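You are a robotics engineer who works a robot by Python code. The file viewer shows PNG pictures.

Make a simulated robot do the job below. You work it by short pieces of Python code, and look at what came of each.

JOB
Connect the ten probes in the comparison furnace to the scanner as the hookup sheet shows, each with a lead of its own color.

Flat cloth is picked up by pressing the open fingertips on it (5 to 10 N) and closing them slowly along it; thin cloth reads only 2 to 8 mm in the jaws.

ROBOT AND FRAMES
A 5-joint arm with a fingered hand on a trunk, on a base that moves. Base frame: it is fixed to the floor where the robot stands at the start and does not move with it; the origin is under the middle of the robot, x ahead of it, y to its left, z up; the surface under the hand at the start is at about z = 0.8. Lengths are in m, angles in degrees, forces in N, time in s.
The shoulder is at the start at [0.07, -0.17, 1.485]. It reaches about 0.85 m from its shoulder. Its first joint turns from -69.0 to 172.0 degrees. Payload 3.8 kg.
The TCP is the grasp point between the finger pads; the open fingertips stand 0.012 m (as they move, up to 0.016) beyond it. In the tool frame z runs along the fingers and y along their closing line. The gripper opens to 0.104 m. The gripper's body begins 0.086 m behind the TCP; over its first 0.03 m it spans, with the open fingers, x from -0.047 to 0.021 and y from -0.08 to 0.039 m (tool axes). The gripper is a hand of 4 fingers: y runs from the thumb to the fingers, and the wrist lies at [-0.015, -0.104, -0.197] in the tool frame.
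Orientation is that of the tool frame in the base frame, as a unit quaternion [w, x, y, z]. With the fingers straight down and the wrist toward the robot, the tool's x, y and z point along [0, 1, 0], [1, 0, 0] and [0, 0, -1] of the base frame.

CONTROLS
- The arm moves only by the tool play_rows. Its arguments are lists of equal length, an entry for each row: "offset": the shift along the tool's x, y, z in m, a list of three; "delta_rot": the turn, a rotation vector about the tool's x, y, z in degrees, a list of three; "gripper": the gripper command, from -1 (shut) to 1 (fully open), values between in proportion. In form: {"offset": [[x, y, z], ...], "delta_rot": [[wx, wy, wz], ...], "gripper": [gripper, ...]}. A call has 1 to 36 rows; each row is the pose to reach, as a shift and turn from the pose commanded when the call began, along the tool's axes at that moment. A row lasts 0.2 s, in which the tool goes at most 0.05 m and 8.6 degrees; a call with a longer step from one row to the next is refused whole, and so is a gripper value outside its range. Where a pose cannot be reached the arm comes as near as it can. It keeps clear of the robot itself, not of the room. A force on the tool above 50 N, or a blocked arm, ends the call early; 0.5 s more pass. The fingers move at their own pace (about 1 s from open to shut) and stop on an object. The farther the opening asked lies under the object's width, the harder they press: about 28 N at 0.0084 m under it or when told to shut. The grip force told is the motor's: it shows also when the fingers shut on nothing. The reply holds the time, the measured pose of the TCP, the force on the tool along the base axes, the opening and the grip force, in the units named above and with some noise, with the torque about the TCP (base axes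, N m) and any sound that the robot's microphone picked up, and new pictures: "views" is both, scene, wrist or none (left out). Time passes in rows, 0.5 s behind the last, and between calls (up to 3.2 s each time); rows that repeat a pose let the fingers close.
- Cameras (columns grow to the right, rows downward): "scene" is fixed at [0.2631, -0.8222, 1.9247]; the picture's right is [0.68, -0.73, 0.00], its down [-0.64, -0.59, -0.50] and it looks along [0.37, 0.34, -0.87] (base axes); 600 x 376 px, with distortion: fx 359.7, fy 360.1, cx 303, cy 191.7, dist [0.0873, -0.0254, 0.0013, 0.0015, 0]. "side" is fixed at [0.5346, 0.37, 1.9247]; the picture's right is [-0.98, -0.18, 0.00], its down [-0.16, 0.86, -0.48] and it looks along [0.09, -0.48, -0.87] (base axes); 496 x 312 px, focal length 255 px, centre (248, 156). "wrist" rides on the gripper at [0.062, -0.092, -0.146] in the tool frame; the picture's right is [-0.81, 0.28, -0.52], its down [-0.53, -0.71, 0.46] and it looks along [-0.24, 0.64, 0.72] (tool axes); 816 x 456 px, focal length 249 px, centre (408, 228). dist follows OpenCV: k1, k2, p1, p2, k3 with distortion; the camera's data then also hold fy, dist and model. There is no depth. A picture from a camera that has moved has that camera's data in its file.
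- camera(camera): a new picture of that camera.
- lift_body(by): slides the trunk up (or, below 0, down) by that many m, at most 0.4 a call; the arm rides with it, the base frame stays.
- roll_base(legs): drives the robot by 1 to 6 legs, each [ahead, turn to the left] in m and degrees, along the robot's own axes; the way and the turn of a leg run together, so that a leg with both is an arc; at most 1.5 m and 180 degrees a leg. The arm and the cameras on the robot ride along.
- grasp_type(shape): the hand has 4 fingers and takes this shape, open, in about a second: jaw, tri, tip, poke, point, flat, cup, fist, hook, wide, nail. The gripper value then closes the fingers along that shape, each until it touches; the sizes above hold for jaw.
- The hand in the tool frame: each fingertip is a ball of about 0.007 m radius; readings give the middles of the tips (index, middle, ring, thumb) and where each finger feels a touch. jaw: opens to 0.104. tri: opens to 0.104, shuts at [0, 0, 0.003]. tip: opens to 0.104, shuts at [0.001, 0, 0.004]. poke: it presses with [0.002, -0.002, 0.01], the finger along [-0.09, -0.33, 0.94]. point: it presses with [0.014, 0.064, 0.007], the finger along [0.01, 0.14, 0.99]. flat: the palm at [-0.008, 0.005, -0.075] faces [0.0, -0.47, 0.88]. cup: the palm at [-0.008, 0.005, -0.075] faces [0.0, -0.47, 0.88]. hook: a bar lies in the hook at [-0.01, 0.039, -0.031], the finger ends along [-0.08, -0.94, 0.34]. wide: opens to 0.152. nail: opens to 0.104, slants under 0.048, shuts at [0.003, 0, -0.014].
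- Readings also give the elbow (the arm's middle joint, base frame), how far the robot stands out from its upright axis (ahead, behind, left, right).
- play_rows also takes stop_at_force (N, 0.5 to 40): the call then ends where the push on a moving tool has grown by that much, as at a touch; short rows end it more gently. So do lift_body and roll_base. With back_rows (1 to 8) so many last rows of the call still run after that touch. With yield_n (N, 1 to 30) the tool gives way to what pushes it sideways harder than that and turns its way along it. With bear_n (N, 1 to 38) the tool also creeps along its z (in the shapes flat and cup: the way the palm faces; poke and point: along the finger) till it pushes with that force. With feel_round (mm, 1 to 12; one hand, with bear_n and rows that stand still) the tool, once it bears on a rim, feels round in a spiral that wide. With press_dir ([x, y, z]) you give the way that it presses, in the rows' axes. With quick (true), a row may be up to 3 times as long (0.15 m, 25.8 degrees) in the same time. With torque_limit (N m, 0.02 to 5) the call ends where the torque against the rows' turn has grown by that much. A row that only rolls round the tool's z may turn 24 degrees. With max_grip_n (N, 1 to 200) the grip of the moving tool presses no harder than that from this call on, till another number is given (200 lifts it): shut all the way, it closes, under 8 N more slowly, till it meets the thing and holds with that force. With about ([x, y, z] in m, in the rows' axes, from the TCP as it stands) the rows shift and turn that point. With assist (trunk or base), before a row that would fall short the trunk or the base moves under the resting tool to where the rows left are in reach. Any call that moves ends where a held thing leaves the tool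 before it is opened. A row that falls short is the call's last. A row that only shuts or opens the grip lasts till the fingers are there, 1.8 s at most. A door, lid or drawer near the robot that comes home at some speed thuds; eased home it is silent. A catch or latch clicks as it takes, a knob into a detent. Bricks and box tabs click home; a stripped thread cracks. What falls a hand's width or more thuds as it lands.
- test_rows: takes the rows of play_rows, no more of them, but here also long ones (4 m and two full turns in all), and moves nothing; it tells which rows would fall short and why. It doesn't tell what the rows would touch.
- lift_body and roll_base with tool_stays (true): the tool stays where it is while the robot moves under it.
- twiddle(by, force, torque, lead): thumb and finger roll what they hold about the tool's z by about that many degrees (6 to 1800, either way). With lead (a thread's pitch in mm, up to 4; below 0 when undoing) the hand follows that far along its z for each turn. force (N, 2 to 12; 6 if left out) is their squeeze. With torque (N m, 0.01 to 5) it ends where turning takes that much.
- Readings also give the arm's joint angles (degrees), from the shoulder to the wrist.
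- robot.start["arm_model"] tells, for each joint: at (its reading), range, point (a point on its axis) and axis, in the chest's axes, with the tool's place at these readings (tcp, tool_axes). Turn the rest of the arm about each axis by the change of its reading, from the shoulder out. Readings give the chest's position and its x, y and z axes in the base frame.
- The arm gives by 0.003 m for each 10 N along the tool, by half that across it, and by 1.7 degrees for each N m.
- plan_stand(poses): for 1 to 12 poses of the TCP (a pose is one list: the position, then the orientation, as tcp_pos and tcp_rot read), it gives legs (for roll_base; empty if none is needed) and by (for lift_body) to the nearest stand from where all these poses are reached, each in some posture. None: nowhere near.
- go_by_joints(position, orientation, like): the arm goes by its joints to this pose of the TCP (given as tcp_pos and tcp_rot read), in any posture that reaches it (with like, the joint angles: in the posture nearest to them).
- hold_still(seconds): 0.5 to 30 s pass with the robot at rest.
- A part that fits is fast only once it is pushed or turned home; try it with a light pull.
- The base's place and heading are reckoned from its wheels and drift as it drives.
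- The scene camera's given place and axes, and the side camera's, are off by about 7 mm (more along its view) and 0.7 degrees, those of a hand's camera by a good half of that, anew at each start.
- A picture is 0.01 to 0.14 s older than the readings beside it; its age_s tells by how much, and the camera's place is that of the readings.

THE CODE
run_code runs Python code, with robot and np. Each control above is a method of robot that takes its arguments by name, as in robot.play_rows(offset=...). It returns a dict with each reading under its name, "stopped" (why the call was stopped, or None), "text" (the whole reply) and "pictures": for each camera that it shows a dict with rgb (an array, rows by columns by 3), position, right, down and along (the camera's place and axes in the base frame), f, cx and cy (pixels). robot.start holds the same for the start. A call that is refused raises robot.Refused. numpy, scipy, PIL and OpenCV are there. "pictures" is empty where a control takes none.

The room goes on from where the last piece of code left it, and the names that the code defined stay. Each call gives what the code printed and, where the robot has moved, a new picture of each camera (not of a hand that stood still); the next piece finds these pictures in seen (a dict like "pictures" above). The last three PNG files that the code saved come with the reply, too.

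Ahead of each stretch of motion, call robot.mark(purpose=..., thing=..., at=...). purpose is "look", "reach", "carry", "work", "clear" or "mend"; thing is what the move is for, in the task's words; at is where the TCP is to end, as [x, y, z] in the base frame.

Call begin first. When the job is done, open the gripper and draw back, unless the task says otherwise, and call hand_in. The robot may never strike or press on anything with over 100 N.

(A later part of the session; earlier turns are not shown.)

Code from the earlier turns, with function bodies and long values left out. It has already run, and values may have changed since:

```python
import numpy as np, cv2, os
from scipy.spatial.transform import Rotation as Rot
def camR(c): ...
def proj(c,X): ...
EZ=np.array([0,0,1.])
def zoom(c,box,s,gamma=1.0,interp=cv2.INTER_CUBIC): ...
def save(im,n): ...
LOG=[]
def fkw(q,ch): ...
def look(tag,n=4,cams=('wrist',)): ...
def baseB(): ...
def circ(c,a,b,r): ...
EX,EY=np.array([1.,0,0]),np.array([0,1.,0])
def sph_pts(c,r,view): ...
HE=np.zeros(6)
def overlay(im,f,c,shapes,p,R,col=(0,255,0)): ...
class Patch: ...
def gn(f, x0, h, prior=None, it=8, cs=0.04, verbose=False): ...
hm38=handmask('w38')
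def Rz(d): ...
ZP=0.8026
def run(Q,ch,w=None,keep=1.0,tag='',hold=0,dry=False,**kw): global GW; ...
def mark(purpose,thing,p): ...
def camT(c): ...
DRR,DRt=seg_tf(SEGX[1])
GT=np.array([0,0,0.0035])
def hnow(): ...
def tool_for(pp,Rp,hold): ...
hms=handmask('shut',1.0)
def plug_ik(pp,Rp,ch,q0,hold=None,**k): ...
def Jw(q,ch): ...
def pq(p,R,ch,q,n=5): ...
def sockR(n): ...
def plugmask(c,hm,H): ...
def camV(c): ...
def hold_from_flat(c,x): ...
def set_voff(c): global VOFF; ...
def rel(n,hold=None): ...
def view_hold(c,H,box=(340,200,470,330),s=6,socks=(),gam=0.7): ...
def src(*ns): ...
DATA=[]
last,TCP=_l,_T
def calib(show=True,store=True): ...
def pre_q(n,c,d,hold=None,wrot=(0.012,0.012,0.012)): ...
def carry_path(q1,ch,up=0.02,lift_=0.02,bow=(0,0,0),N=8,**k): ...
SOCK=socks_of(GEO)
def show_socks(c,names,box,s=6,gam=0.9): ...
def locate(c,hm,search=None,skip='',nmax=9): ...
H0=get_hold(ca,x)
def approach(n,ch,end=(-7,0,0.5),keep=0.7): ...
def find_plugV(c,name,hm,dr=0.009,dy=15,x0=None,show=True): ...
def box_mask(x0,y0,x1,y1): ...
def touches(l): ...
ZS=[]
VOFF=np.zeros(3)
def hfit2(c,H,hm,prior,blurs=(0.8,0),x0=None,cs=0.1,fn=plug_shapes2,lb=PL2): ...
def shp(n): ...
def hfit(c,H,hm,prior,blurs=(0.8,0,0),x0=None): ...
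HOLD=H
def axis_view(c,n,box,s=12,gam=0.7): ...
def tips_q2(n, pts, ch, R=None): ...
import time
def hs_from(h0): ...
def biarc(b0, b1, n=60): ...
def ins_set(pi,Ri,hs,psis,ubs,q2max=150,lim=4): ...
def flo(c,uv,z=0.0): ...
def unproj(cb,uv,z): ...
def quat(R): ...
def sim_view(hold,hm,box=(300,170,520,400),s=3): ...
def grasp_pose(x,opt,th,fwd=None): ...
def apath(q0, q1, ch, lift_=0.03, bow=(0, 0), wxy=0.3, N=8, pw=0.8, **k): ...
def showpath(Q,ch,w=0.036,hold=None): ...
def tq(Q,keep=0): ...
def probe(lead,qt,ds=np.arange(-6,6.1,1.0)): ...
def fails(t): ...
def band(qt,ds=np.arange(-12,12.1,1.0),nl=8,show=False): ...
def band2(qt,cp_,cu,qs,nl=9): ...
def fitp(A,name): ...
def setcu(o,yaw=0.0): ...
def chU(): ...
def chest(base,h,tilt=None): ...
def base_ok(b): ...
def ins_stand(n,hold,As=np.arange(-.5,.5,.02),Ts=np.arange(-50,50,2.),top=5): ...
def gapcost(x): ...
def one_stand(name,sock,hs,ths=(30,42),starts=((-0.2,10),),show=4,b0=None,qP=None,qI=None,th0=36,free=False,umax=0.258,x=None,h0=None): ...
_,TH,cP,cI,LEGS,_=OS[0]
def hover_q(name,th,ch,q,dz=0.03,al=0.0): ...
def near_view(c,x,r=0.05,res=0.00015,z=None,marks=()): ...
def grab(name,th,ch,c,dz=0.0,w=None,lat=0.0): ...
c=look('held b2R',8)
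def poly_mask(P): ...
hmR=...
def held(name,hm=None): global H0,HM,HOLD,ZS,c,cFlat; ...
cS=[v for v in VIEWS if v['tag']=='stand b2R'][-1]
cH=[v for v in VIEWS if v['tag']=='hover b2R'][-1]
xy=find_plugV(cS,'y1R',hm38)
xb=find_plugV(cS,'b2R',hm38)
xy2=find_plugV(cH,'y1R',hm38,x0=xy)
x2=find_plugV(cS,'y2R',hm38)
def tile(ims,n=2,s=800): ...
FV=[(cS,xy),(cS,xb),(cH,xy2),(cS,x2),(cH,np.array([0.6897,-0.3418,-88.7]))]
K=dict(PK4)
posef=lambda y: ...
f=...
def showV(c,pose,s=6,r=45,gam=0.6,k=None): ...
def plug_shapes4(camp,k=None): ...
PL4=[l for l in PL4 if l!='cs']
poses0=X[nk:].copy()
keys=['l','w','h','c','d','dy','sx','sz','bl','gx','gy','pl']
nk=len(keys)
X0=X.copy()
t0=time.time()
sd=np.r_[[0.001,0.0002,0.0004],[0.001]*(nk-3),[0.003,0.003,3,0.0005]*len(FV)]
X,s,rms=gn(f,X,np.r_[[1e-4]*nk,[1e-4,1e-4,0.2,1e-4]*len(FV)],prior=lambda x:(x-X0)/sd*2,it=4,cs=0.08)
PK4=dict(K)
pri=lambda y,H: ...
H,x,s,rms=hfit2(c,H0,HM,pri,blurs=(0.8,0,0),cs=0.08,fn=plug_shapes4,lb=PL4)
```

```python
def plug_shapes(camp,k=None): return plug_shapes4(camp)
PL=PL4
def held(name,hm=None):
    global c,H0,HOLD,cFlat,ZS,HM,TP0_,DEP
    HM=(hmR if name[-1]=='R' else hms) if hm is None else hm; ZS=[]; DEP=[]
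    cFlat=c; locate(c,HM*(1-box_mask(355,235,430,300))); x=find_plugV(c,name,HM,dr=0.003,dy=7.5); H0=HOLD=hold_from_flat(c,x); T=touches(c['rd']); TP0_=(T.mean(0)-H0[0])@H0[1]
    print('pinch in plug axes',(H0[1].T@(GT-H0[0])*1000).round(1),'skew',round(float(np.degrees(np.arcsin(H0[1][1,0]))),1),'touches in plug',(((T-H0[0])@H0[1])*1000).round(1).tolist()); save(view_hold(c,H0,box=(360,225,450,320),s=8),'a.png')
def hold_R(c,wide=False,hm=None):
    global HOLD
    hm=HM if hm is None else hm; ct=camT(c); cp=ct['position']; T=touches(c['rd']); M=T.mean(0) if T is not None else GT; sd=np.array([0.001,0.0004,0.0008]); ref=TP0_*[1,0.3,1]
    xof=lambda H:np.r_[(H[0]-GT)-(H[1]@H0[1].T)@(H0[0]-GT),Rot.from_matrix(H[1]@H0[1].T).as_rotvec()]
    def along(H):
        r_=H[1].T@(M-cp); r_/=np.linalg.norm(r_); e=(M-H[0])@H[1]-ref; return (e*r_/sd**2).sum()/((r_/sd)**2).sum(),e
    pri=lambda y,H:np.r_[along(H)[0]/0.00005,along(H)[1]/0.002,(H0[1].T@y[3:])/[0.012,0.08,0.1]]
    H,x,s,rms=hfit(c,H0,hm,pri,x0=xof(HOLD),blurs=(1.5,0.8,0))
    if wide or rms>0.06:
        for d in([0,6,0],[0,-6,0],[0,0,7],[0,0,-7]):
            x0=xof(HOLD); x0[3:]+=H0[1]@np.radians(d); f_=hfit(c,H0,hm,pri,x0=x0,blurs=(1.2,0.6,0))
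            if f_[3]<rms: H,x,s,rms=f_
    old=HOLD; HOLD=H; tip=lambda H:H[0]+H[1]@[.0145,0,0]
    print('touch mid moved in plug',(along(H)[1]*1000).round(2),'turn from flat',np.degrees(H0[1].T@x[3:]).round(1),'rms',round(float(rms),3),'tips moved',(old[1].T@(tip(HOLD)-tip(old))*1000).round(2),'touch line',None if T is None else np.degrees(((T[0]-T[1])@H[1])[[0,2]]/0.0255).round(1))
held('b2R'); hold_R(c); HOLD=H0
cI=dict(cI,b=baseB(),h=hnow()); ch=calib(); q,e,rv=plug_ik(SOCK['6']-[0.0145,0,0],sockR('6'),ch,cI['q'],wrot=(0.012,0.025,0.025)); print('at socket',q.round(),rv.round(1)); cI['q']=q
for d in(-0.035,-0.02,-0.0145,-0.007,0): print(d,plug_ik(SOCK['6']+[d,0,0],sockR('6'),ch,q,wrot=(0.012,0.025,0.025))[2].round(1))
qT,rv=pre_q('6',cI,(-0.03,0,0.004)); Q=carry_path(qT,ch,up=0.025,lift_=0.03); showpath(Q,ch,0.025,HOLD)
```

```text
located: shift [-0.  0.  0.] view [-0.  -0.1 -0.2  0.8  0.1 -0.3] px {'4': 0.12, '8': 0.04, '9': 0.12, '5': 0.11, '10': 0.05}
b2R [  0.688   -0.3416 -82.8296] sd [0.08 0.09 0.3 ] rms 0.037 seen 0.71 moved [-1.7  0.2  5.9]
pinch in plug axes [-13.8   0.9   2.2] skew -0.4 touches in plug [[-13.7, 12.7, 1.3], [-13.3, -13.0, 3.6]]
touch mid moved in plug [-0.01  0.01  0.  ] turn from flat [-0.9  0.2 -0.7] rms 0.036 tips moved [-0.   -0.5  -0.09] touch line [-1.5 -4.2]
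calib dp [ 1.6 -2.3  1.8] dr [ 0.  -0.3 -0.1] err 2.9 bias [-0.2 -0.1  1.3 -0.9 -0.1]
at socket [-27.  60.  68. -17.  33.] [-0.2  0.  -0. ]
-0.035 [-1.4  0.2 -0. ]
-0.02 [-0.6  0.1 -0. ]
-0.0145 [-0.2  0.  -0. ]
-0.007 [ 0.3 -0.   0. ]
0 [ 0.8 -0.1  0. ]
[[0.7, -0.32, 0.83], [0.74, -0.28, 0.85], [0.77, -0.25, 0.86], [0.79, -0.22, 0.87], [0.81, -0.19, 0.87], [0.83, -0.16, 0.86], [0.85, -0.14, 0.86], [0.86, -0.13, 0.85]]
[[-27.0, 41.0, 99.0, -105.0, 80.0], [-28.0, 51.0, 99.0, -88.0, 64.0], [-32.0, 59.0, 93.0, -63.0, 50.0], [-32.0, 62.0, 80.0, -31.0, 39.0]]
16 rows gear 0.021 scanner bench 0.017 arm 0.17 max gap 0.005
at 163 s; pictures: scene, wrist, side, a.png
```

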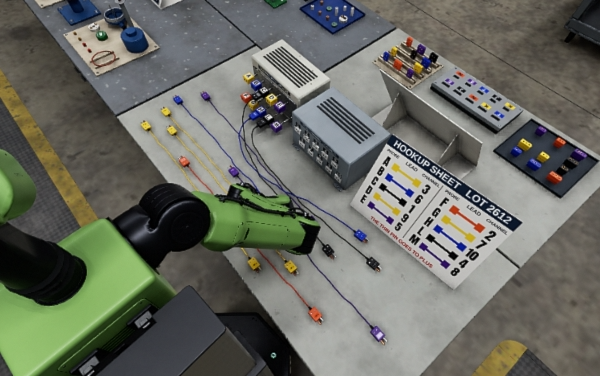

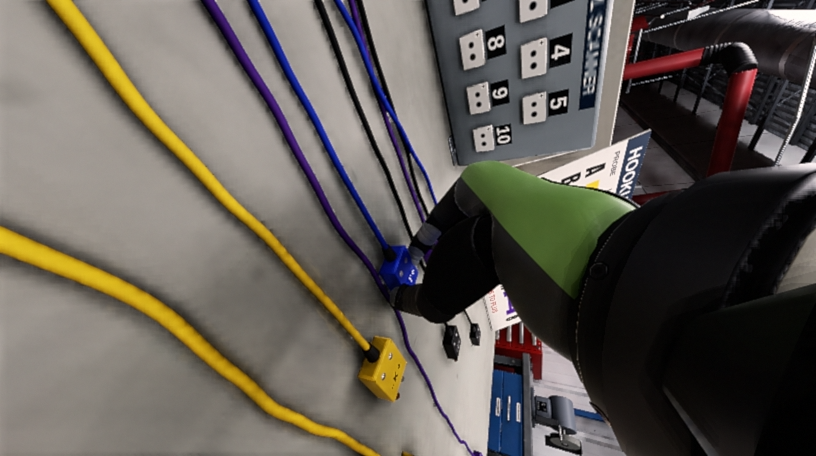

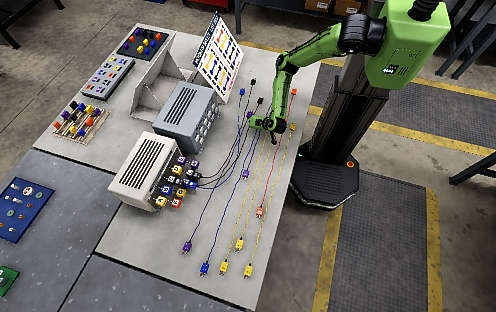

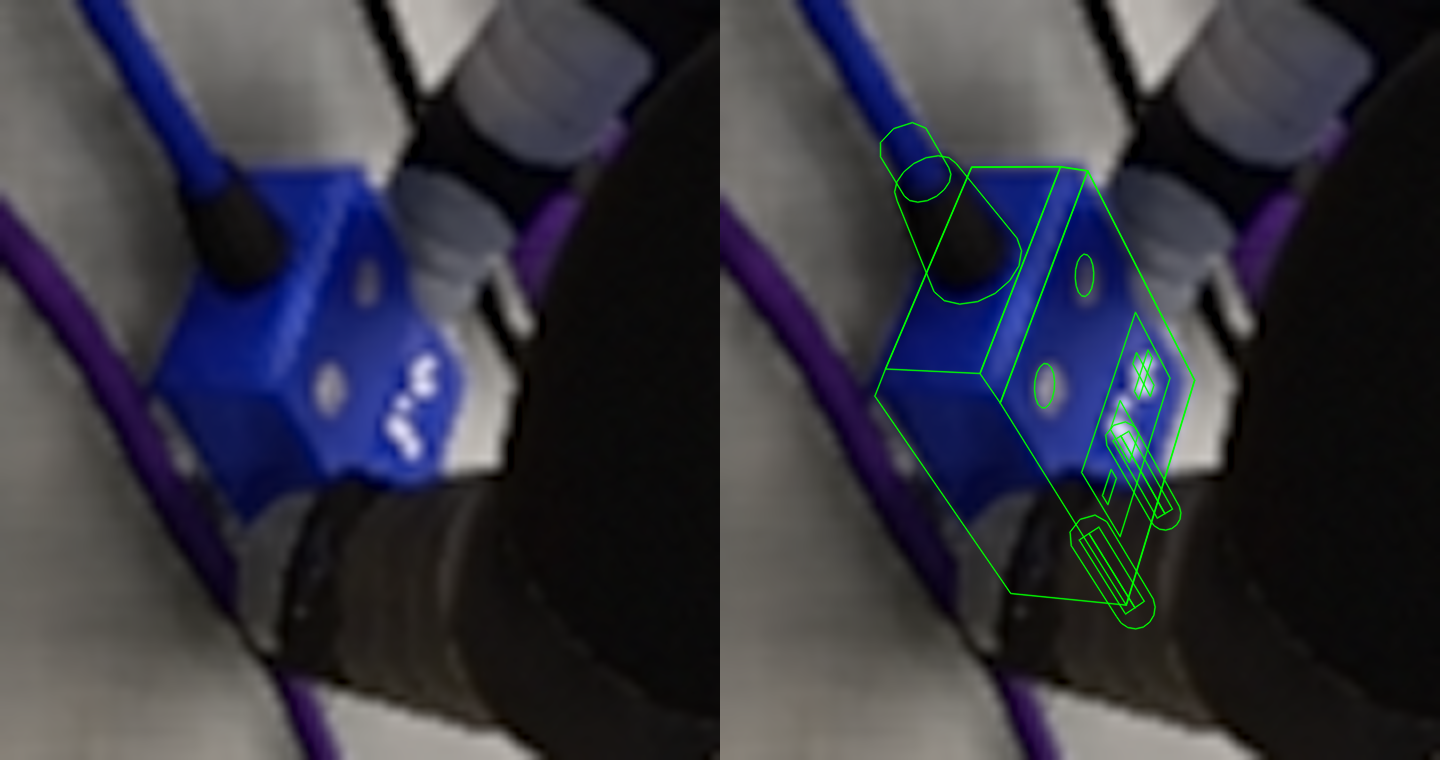

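```python
def seeR(n,box=None,s=8,wide=False,**k):
    global c
    c=look('at '+n,8); locate(c,plugmask(c,HM,HOLD),nmax=8); hold_R(c,wide=wide); set_voff(c); tp,rv=rel(n); u=proj(camT(c),HOLD[0]).astype(int)
    save(axis_view(c,n,box or (u[0]-50,u[1]-60,u[0]+45,u[1]+45),s),'a.png'); return tp
mark('carry','blue lead plug to channel 6',fkw(qT,ch)[2])
r=run(Q,ch,keep=0.3,tag='carry')
if r is not None: tp=seeR('6',wide=True)
```

```text
[carry] 16 rows; miss mm [-1.9 -2.5  1.1] deg [-0.24  0.32 -0.04]
tcpB [ 0.8559 -0.135   0.8551] q [-31.8  62.6  77.4 -25.   37.8] F [0.3433 0.3635 0.9   ] w 0.0168 ff 28.3 base [ 0.219 -0.515 96.469] tilt [0.42 0.04] stop None
['touch: [[-0.0001, 0.0125, 0.0036], -, -, [-0.0023, -0.0139, 0.0033]]']
located: shift [ 4.7 -0.1 -0.8] view [-0.1 -0.2 -0.6  1.6  0.8 -0.7] px {'2': 0.22, '7': 0.2, 'L': 0.11, 'H': 0.34, 'C': 0.52, 'G': 0.21}
touch mid moved in plug [-0.31  0.29  1.01] turn from flat [-0.8 -2.2 -2.3] rms 0.043 tips moved [ 0.95 -1.21  0.6 ] touch line [-6.4 -2.7]
pin tips from 6: mm [-27.36  -3.39   5.99] roll,pitch,yaw [-2.6 -1.1 -3.3]
at 168 s; pictures: scene, wrist, side, a.png
```

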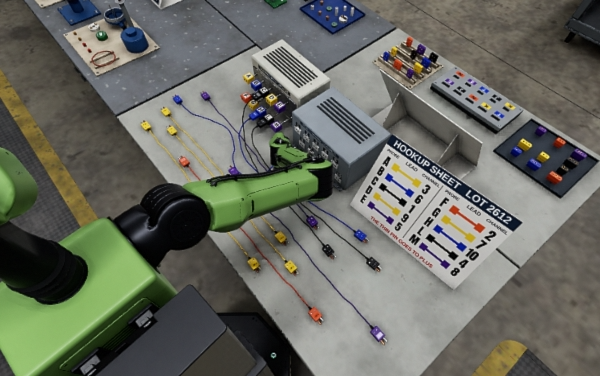

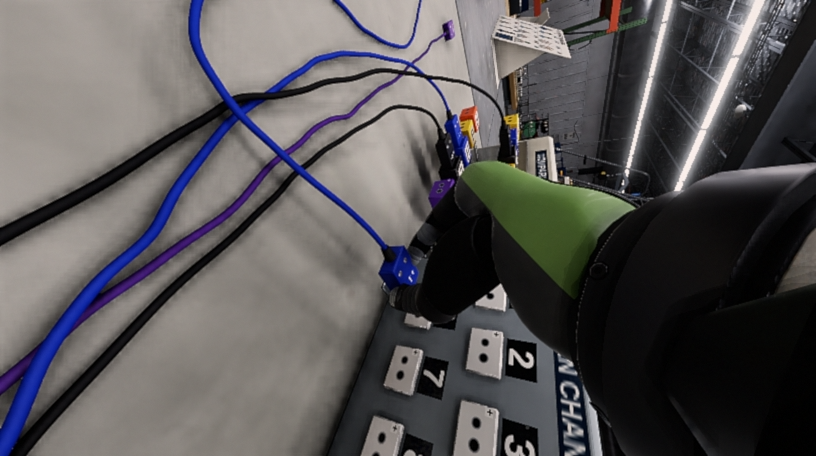

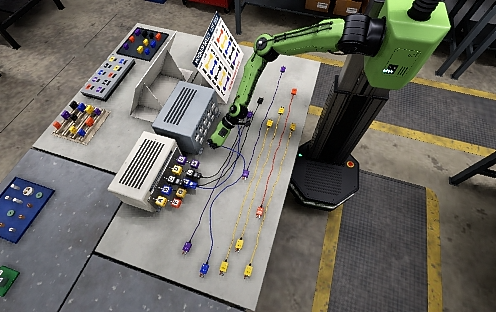

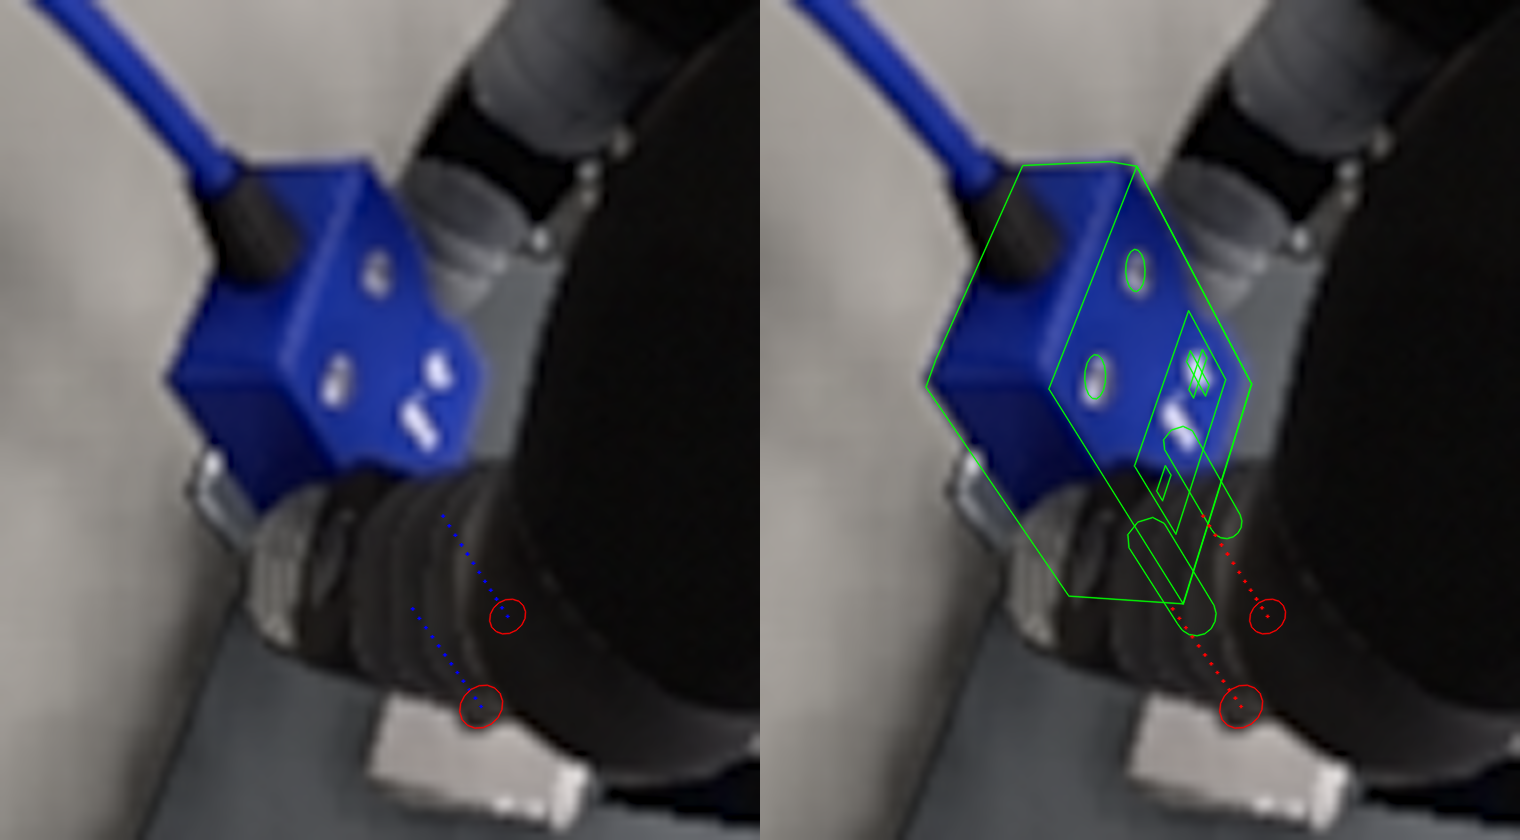

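```python
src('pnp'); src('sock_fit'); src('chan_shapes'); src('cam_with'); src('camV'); print(HE)
save(show_socks(c,['7','2','3','8','6','1'],(350,280,560,456),7),'a.png')
```

```text
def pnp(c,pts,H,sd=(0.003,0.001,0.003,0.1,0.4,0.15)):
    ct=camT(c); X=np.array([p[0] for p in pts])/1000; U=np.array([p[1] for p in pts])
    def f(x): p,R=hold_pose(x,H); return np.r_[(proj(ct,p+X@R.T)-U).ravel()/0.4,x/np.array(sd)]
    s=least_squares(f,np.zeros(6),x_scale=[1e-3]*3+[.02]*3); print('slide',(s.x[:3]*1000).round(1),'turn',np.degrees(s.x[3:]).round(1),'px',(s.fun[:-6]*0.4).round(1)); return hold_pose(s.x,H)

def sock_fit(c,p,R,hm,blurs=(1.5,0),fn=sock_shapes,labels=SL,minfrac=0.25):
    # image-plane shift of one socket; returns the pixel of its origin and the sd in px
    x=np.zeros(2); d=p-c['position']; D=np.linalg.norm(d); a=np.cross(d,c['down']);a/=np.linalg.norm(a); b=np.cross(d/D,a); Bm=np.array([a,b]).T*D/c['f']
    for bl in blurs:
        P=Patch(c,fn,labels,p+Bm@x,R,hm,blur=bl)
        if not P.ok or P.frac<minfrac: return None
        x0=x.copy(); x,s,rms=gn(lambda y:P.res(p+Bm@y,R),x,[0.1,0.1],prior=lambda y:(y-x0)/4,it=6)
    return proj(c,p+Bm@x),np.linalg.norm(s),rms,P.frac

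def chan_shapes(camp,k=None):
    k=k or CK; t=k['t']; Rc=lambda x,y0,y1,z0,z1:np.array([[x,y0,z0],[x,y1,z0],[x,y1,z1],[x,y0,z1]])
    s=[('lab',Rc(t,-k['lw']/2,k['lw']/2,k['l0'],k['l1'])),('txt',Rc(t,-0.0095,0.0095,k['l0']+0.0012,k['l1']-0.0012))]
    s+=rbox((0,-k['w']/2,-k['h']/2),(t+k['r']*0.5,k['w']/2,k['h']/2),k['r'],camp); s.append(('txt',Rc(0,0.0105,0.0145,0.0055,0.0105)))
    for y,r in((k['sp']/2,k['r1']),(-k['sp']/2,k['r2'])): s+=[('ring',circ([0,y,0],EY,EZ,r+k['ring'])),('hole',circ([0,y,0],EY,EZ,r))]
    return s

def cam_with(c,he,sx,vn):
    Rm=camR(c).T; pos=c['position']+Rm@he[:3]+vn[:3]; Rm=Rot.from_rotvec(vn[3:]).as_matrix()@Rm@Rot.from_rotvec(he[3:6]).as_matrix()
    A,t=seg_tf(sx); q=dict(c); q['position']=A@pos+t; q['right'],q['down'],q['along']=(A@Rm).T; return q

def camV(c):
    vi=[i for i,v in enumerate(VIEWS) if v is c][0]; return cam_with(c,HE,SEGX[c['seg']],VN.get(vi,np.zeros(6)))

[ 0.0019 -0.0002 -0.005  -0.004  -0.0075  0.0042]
at 168 s; pictures: a.png
```

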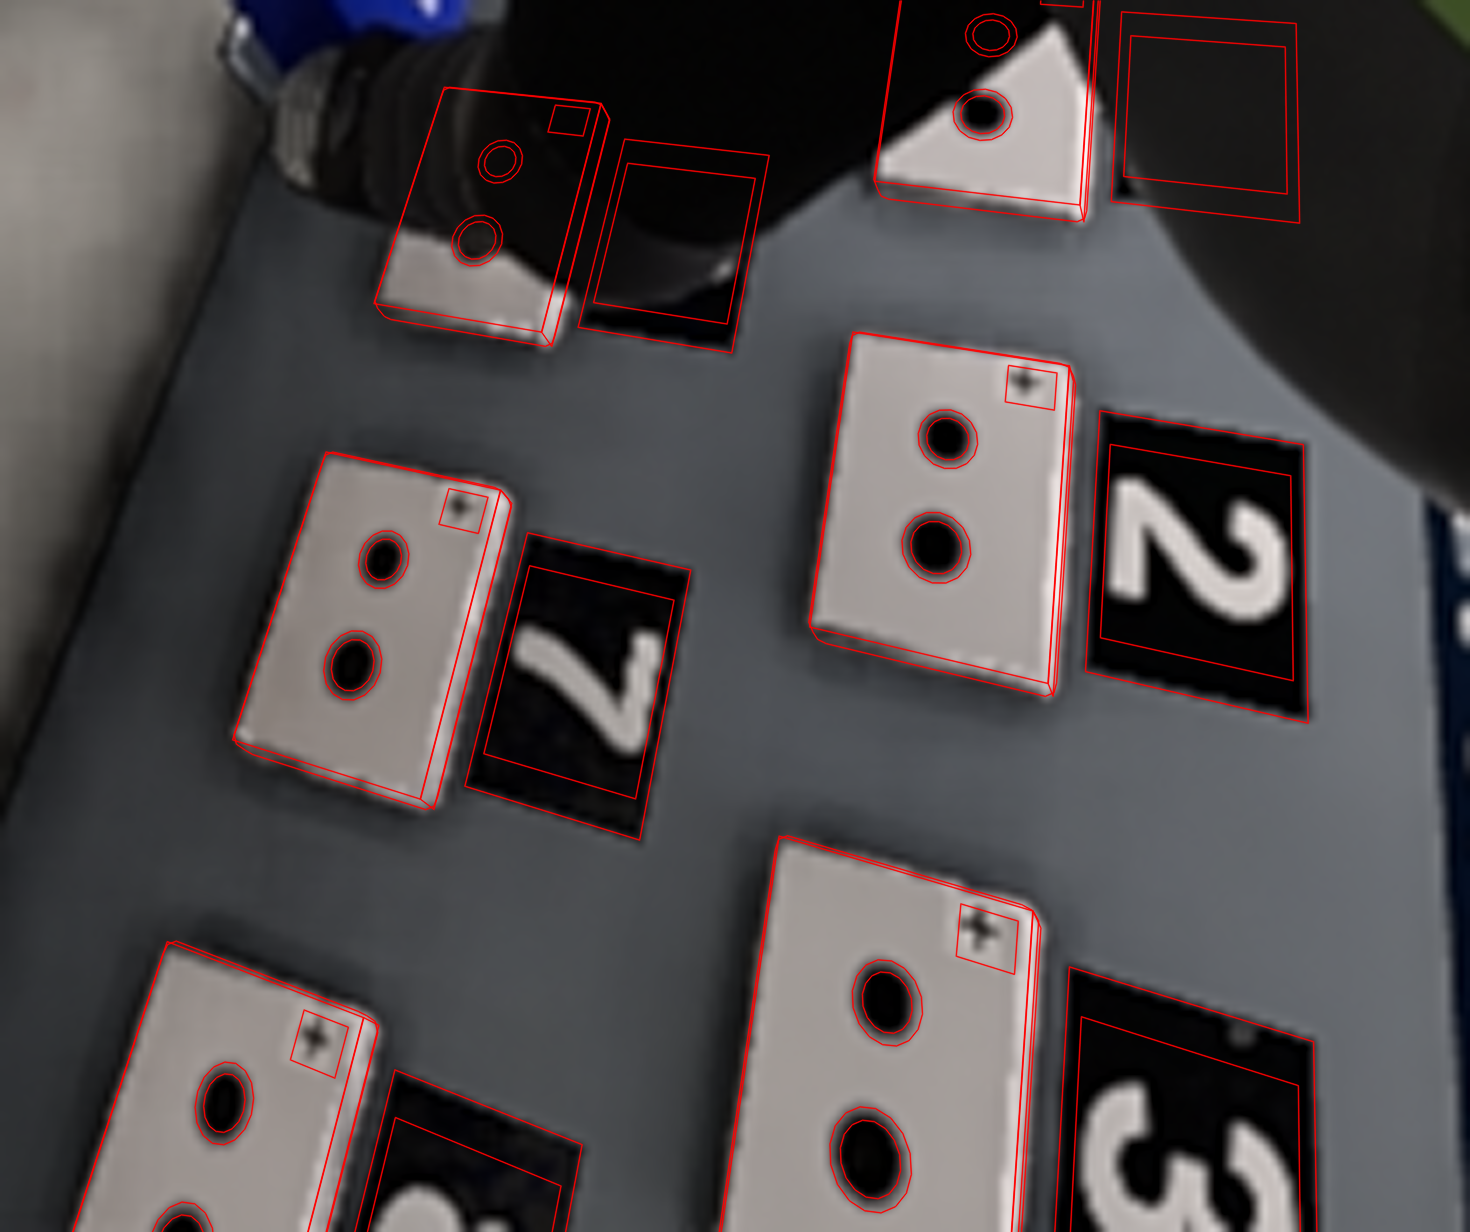

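```python
def vis_socks(cb,hm,dmax=0.42):
    out=[]
    for n,p in SOCK.items():
        Y=camR(cb)@(p-cb['position'])
        if Y[2]<0.04 or np.linalg.norm(Y)>dmax or (not n.isalpha() and p[0]-cb['position'][0]<0.25*np.linalg.norm(Y)): continue
        uv=proj(cb,p+np.array([[0,.016,.012],[0,-.016,.012],[0,.016,-.012],[0,-.016,-.012],[0,0,0],[0.03*n.isalpha(),0,.012 if n.isalpha() else .03]])); ins=((uv>3)&(uv<[812,452])).all(1)
        if n.isalpha() and not ins.all() or ins.sum()<3: continue
        if hm[uv[ins,1].astype(int),uv[ins,0].astype(int)].sum()>=(4 if n.isalpha() else 3): out.append((np.linalg.norm(Y),n))
    out.sort(); return [n for i,(d,n) in enumerate(out) if i<4 or d<0.27]
locate(c,plugmask(c,HM,HOLD)); set_voff(c); rel('6'); ch=calib()
mark('carry','blue lead plug to channel 6',tool_for(SOCK['6']-[0.0195,0,0],sockR('6'),HOLD)[0])
r=approach('6',ch,end=(-5,0,0),keep=1.0)
if r is not None: tp=seeR('6')
```

```text
located: shift [-0.4 -0.   0.1] view [ 0.1 -0.2 -0.6  3.1  0.9 -0.6] px {'3': 0.09, '2': 0.22, '8': 0.16, '7': 0.1}
pin tips from 6: mm [-27.43  -3.34   6.05] roll,pitch,yaw [-2.6 -1.1 -3.2]
calib dp [ 2.7  2.2 -0.8] dr [ 0.3 -0.4  0. ] err 0.6 bias [-0.8  0.5  2.8 -2.3  0.5]
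pin tips from 6: mm [-27.43  -3.34   6.05] roll,pitch,yaw [-2.6 -1.1 -3.2]
end turn [-0.3  0.  -0. ]
[line up 6] 4 rows; miss mm [ 1.3  0.9 -1.9] deg [-0.16 -0.07 -0.14]
tcpB [ 0.882  -0.1322  0.8479] q [-29.5  61.5  69.2 -14.   35.4] F [ 0.0472 -0.2963 -0.2   ] w 0.0168 ff 27.2 base [ 0.217 -0.507 95.754] tilt [0.47 0.05] stop None
['touch: [[0.0, 0.0123, 0.0047], -, -, [-0.0024, -0.0147, 0.0024]]']
located: shift [ 0.  -0.2 -0.1] view [-0.6 -0.3 -0.1  2.5  0.8 -0.5] px {'3': 0.05, '2': 0.15, '7': 0.34, 'M': 0.11}
touch mid moved in plug [0.17 0.11 0.66] turn from flat [-0.8 -2.2 -2. ] rms 0.038 tips moved [-0.4  -0.2   0.25] touch line [-3.9 -6.6]
pin tips from 6: mm [-4.84  0.3  -1.04] roll,pitch,yaw [-0.4  0.   0. ]
at 169 s; pictures: scene, wrist, side, a.png
```

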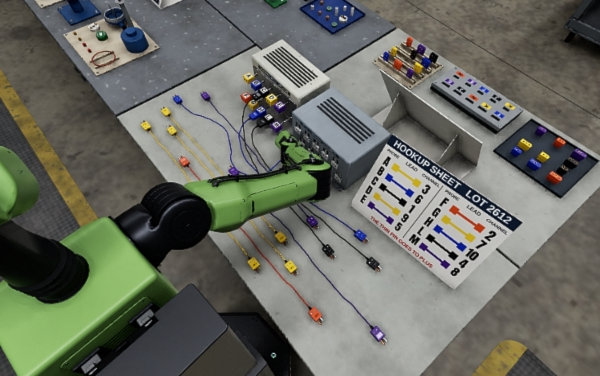

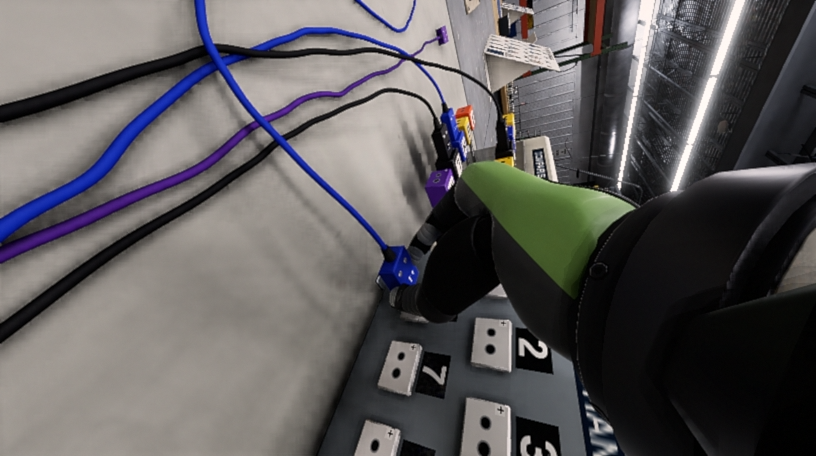

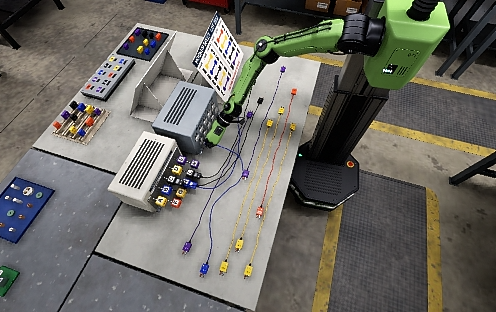

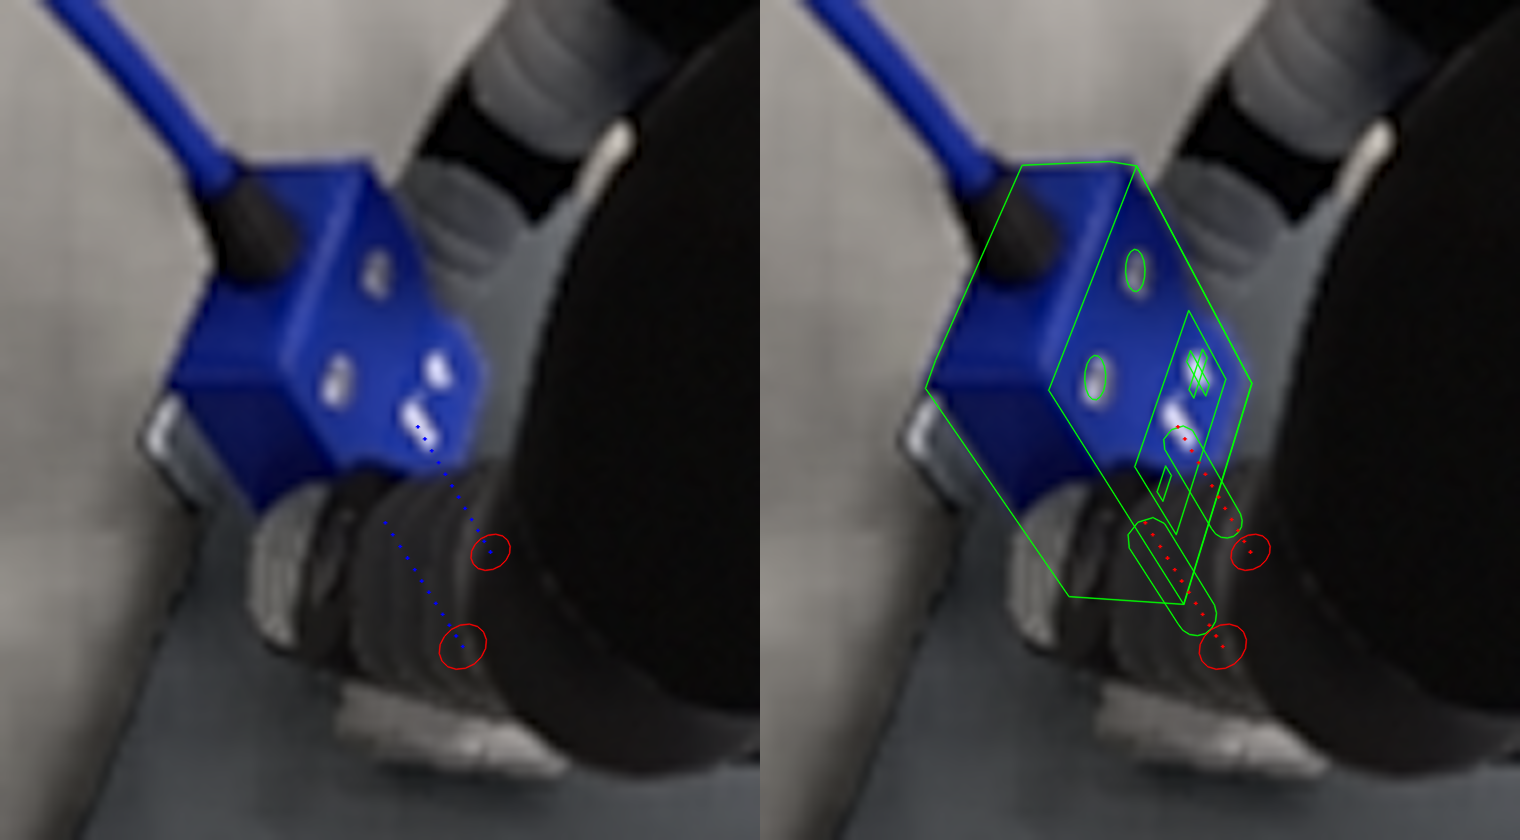

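```python
ch=calib()
mark('work','blue lead plug into channel 6',tool_for(SOCK['6'],sockR('6'),HOLD)[0])
Q=tips_q2('6',[(-4,0,0),(-2.5,0,0),(-0.5,0,0),(1.5,0,0),(3,0,0)],ch); r=run(Q,ch,tag='enter 6')
tp=seeR('6')
```

```text
calib dp [2.5 3.  0.5] dr [ 0.4 -0.3  0.2] err 3.8 bias [-0.3  0.1  2.6 -2.6 -0.1]
[enter 6] 5 rows; miss mm [-0.8 -2.2  2.5] deg [-0.08 -0.25 -0.07]
tcpB [ 0.8889 -0.1348  0.8514] q [-29.1  61.7  67.5 -12.5  35.4] F [-0.6132 -0.6033 -0.8   ] w 0.0168 ff 27.8 base [ 0.216 -0.506 95.699] tilt [0.4  0.04] stop None
['touch: [[0.0001, 0.0123, 0.0034], -, -, [-0.0004, -0.0138, 0.0026]]']
located: shift [ 0.   0.2 -0. ] view [-0.1  0.7 -1.   3.3  1.6  0.3] px {'3': 0.16, '2': 0.16, '8': 0.19, '7': 0.16}
touch mid moved in plug [-0.89  0.39  0.88] turn from flat [-0.3 -0.6 -1.6] rms 0.037 tips moved [-0.23  0.39 -1.19] touch line [-1.8 -1.9]
pin tips from 6: mm [ 2.01 -0.35  0.47] roll,pitch,yaw [0.4 1.3 0.4]
at 170 s; pictures: scene, wrist, side, a.png
```

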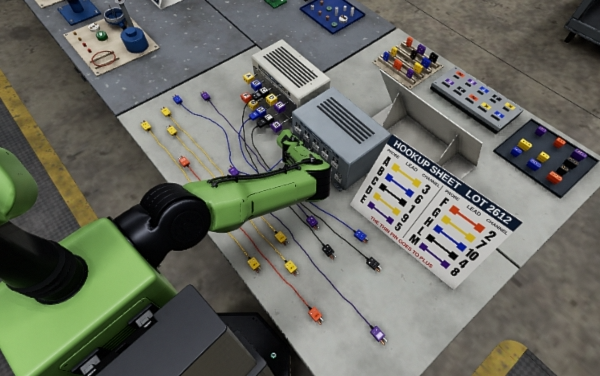

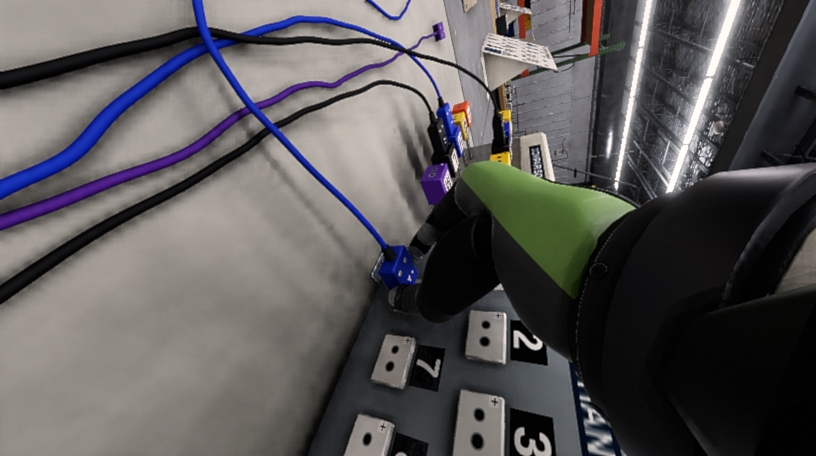

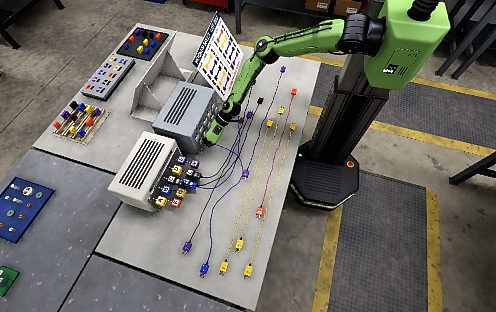

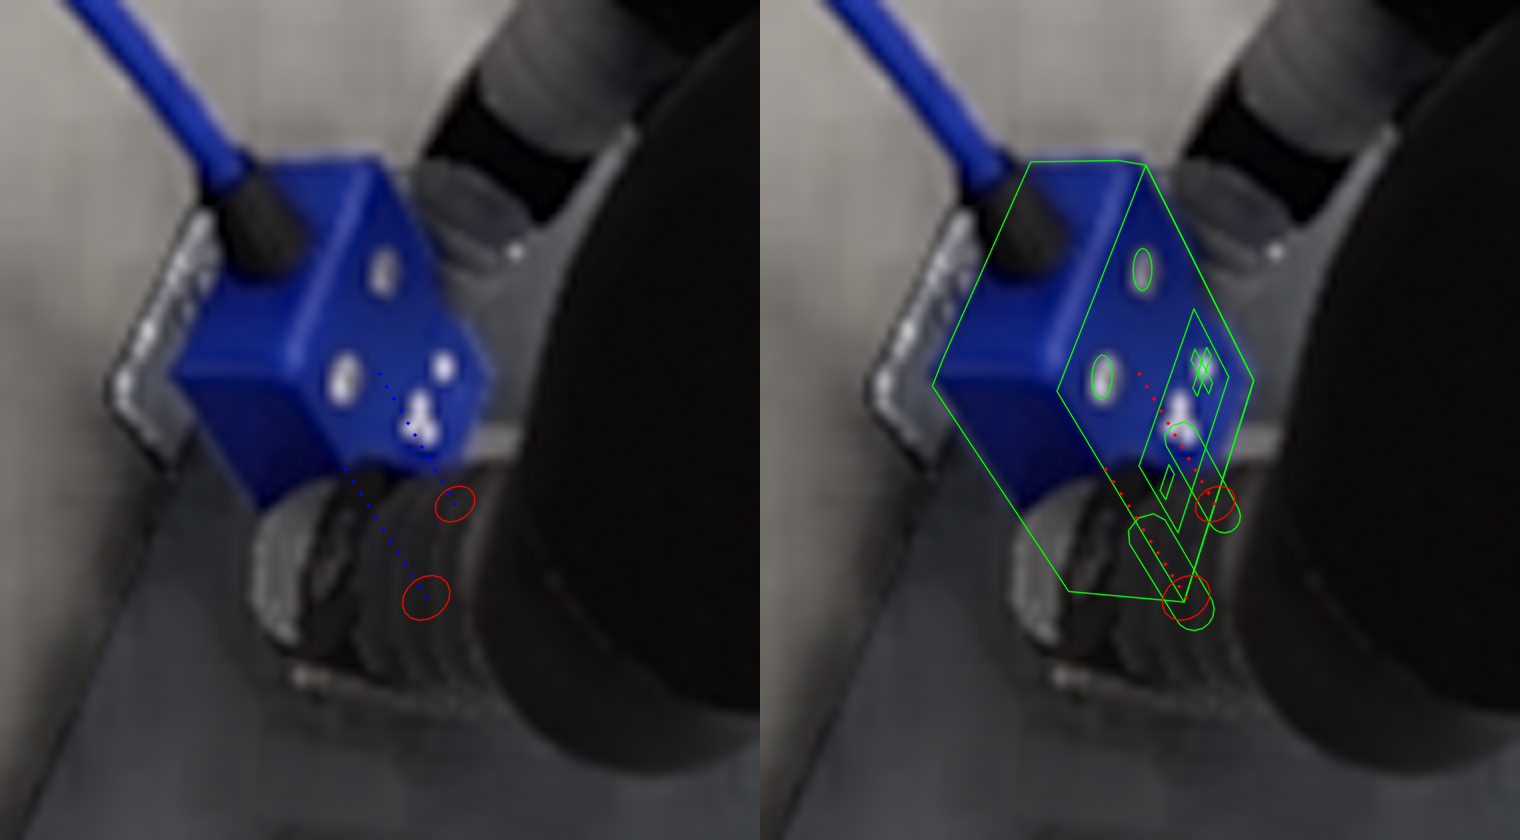

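```python
ch=calib()
for d in DATA[-7:]:
    e=(d['cmd'][0]-d['act'][0])*1000; qc=pq(*d['cmd'],d['cu'],d['q'],8); n=np.linalg.svd(Jw(d['q'],d['ch']).T)[2][-1]; n/=np.linalg.norm(n[:3])
    print(d['tag'],'cmd-act',e.round(1),Rot.from_matrix(d['cmd'][1]@d['act'][1].T).as_rotvec(degrees=True).round(2),'q-qc',(d['q']-qc).round(1),'read-q',(d['read']-d['q']).round(1),'off manifold',((d['cmd'][0]-fkw(qc,d['cu'])[2])*1000).round(1),'n',n.round(2))
print([(l['tag'],l['clock'],l['chest axes'][2],l['chest position']) for l in LOG[-6:]])
```

```text
calib dp [ 1.7  2.9 -1.2] dr [ 0.5 -0.1  0.2] err 1.1 bias [-1.1  0.7  2.9 -2.7  0.7]
roll cmd-act [-4.  -1.5 -1.9] [ 0.12 -0.16  0.01] q-qc [-0.5  0.4  0.7 -0.3  0.4] read-q [-0.2  0.1  0.4 -0.4  0.3] off manifold [-0.4 -0.1 -0.3] n [-0.74 -0.12 -0.66  0.   -0.33  0.22]
roll cmd-act [-3.7 -1.8 -0.6] [ 0.07 -0.2   0.08] q-qc [ 0.2  0.1  0.7 -0.9 -0.2] read-q [-0.3  0.2  0.7 -0.5  0.3] off manifold [1.6 0.3 1.5] n [-0.73 -0.14 -0.67  0.01 -0.33  0.22]
hover cmd-act [-2.9  0.4 -1.6] [-0.18 -0.24  0.23] q-qc [-0.4 -0.1  1.4 -0.9  0.4] read-q [ 0.1  0.2  0.2 -0.4 -0.1] off manifold [ 0.8 -0.3  0.8] n [-0.67  0.26 -0.69 -0.1  -0.38  0.16]
pinch b2R cmd-act [-2.3 -1.  -1.4] [ 0.03 -0.36 -0.02] q-qc [-0.2 -0.1  1.3 -0.9 -0.1] read-q [-0.1  0.2  0.3 -0.4 -0. ] off manifold [ 0.8 -0.3  0.9] n [-0.66  0.27 -0.7  -0.11 -0.41  0.17]
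carry cmd-act [ 0.2 -0.5 -0. ] [ 0.34 -0.45  0.05] q-qc [-0.8  0.5  2.8 -2.3  0.5] read-q [-0.2  0.3  0.1 -0.1  0.3] off manifold [-0.2 -0.3  0.1] n [ 0.4   0.91 -0.13 -0.43  0.29 -0.06]
line up 6 cmd-act [-1.7 -1.9  2.7] [ 0.5  -0.39  0.19] q-qc [-0.3  0.1  2.6 -2.6 -0.1] read-q [-0.4  0.4  0.3 -0.1  0.5] off manifold [ 0.1  0.2 -0.1] n [ 0.47  0.83 -0.29 -0.35  0.24 -0.01]
enter 6 cmd-act [-1.1  0.2  0.3] [ 0.58 -0.14  0.26] q-qc [-1.1  0.7  2.9 -2.7  0.7] read-q [ 0.2 -0.1  0.2 -0.3 -0.2] off manifold [ 0.2  0.2 -0.1] n [ 0.48  0.82 -0.32 -0.33  0.23 -0.01]
[('roll', 158.3, [0.0061, 0.0003, 1.0], [0.1381, -0.526, 1.3561]), ('hover', 160.3, [0.0062, -0.0005, 1.0], [0.1394, -0.5264, 1.3566]), ('pinch b2R', 162.9, [0.006, -0.0005, 1.0], [0.1392, -0.5263, 1.3566]), ('carry', 167.3, [0.0074, -0.0005, 1.0], [0.1401, -0.5276, 1.3561]), ('line up 6', 168.8, [0.0083, -0.0005, 1.0], [0.142, -0.5278, 1.3558]), ('enter 6', 170.2, [0.007, -0.0004, 1.0], [0.1394, -0.5266, 1.3553])]
at 170 s; pictures: scene, wrist, side
```

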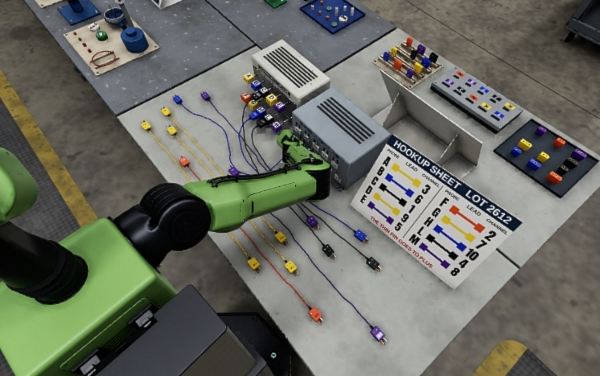

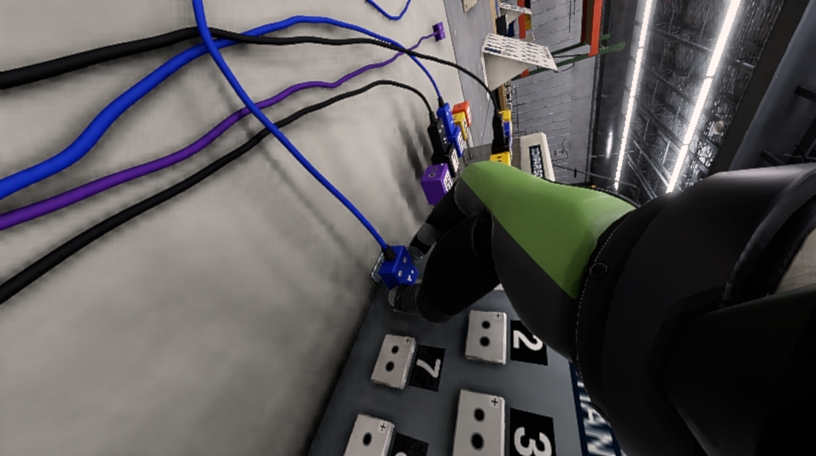

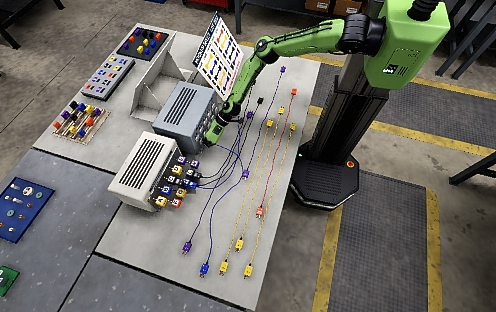

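```python
Rs=sockR('6'); Q=tips_q2('6',[(4,-0.3,0.1),(6,-0.4,0),(8.5,-0.5,0),(10.5,-0.6,0)],ch,R=Rs); r=run(Q,ch,tag='enter 6'); print('torque',(DRR@last['ft_torque']).round(2))
HOLD_free=HOLD; VOFF_free=VOFF.copy(); tp=seeR('6')
```

```text
[enter 6] 4 rows; miss mm [-2.6  0.9 -0.3] deg [0.37 0.33 0.16]
tcpB [ 0.8946 -0.1337  0.8499] q [-27.3  60.7  65.1 -11.5  33.3] F [-3.8782  0.1982  0.9   ] w 0.0169 ff 27.4 base [ 0.216 -0.506 95.763] tilt [0.32 0.03] stop None
['touch: [[0.0001, 0.0121, 0.0033], -, -, [-0.0006, -0.0133, 0.0032]]']
torque [-0.01 -0.02 -0.04]
located: shift [ 0.3  0.  -0. ] view [ 0.7  0.  -0.6  2.6  0.8 -0.1] px {'3': 0.12, '2': 0.17, '8': 0.22, '7': 0.27}
touch mid moved in plug [-0.24  0.22  0.74] turn from flat [-0.6 -2.4 -2. ] rms 0.036 tips moved [-0.34  0.08  0.92] touch line [-3.6 -0.6]
pin tips from 6: mm [ 8.85 -0.22  0.9 ] roll,pitch,yaw [ 0.4 -1.5 -0.4]
at 171 s; pictures: scene, wrist, side, a.png
```

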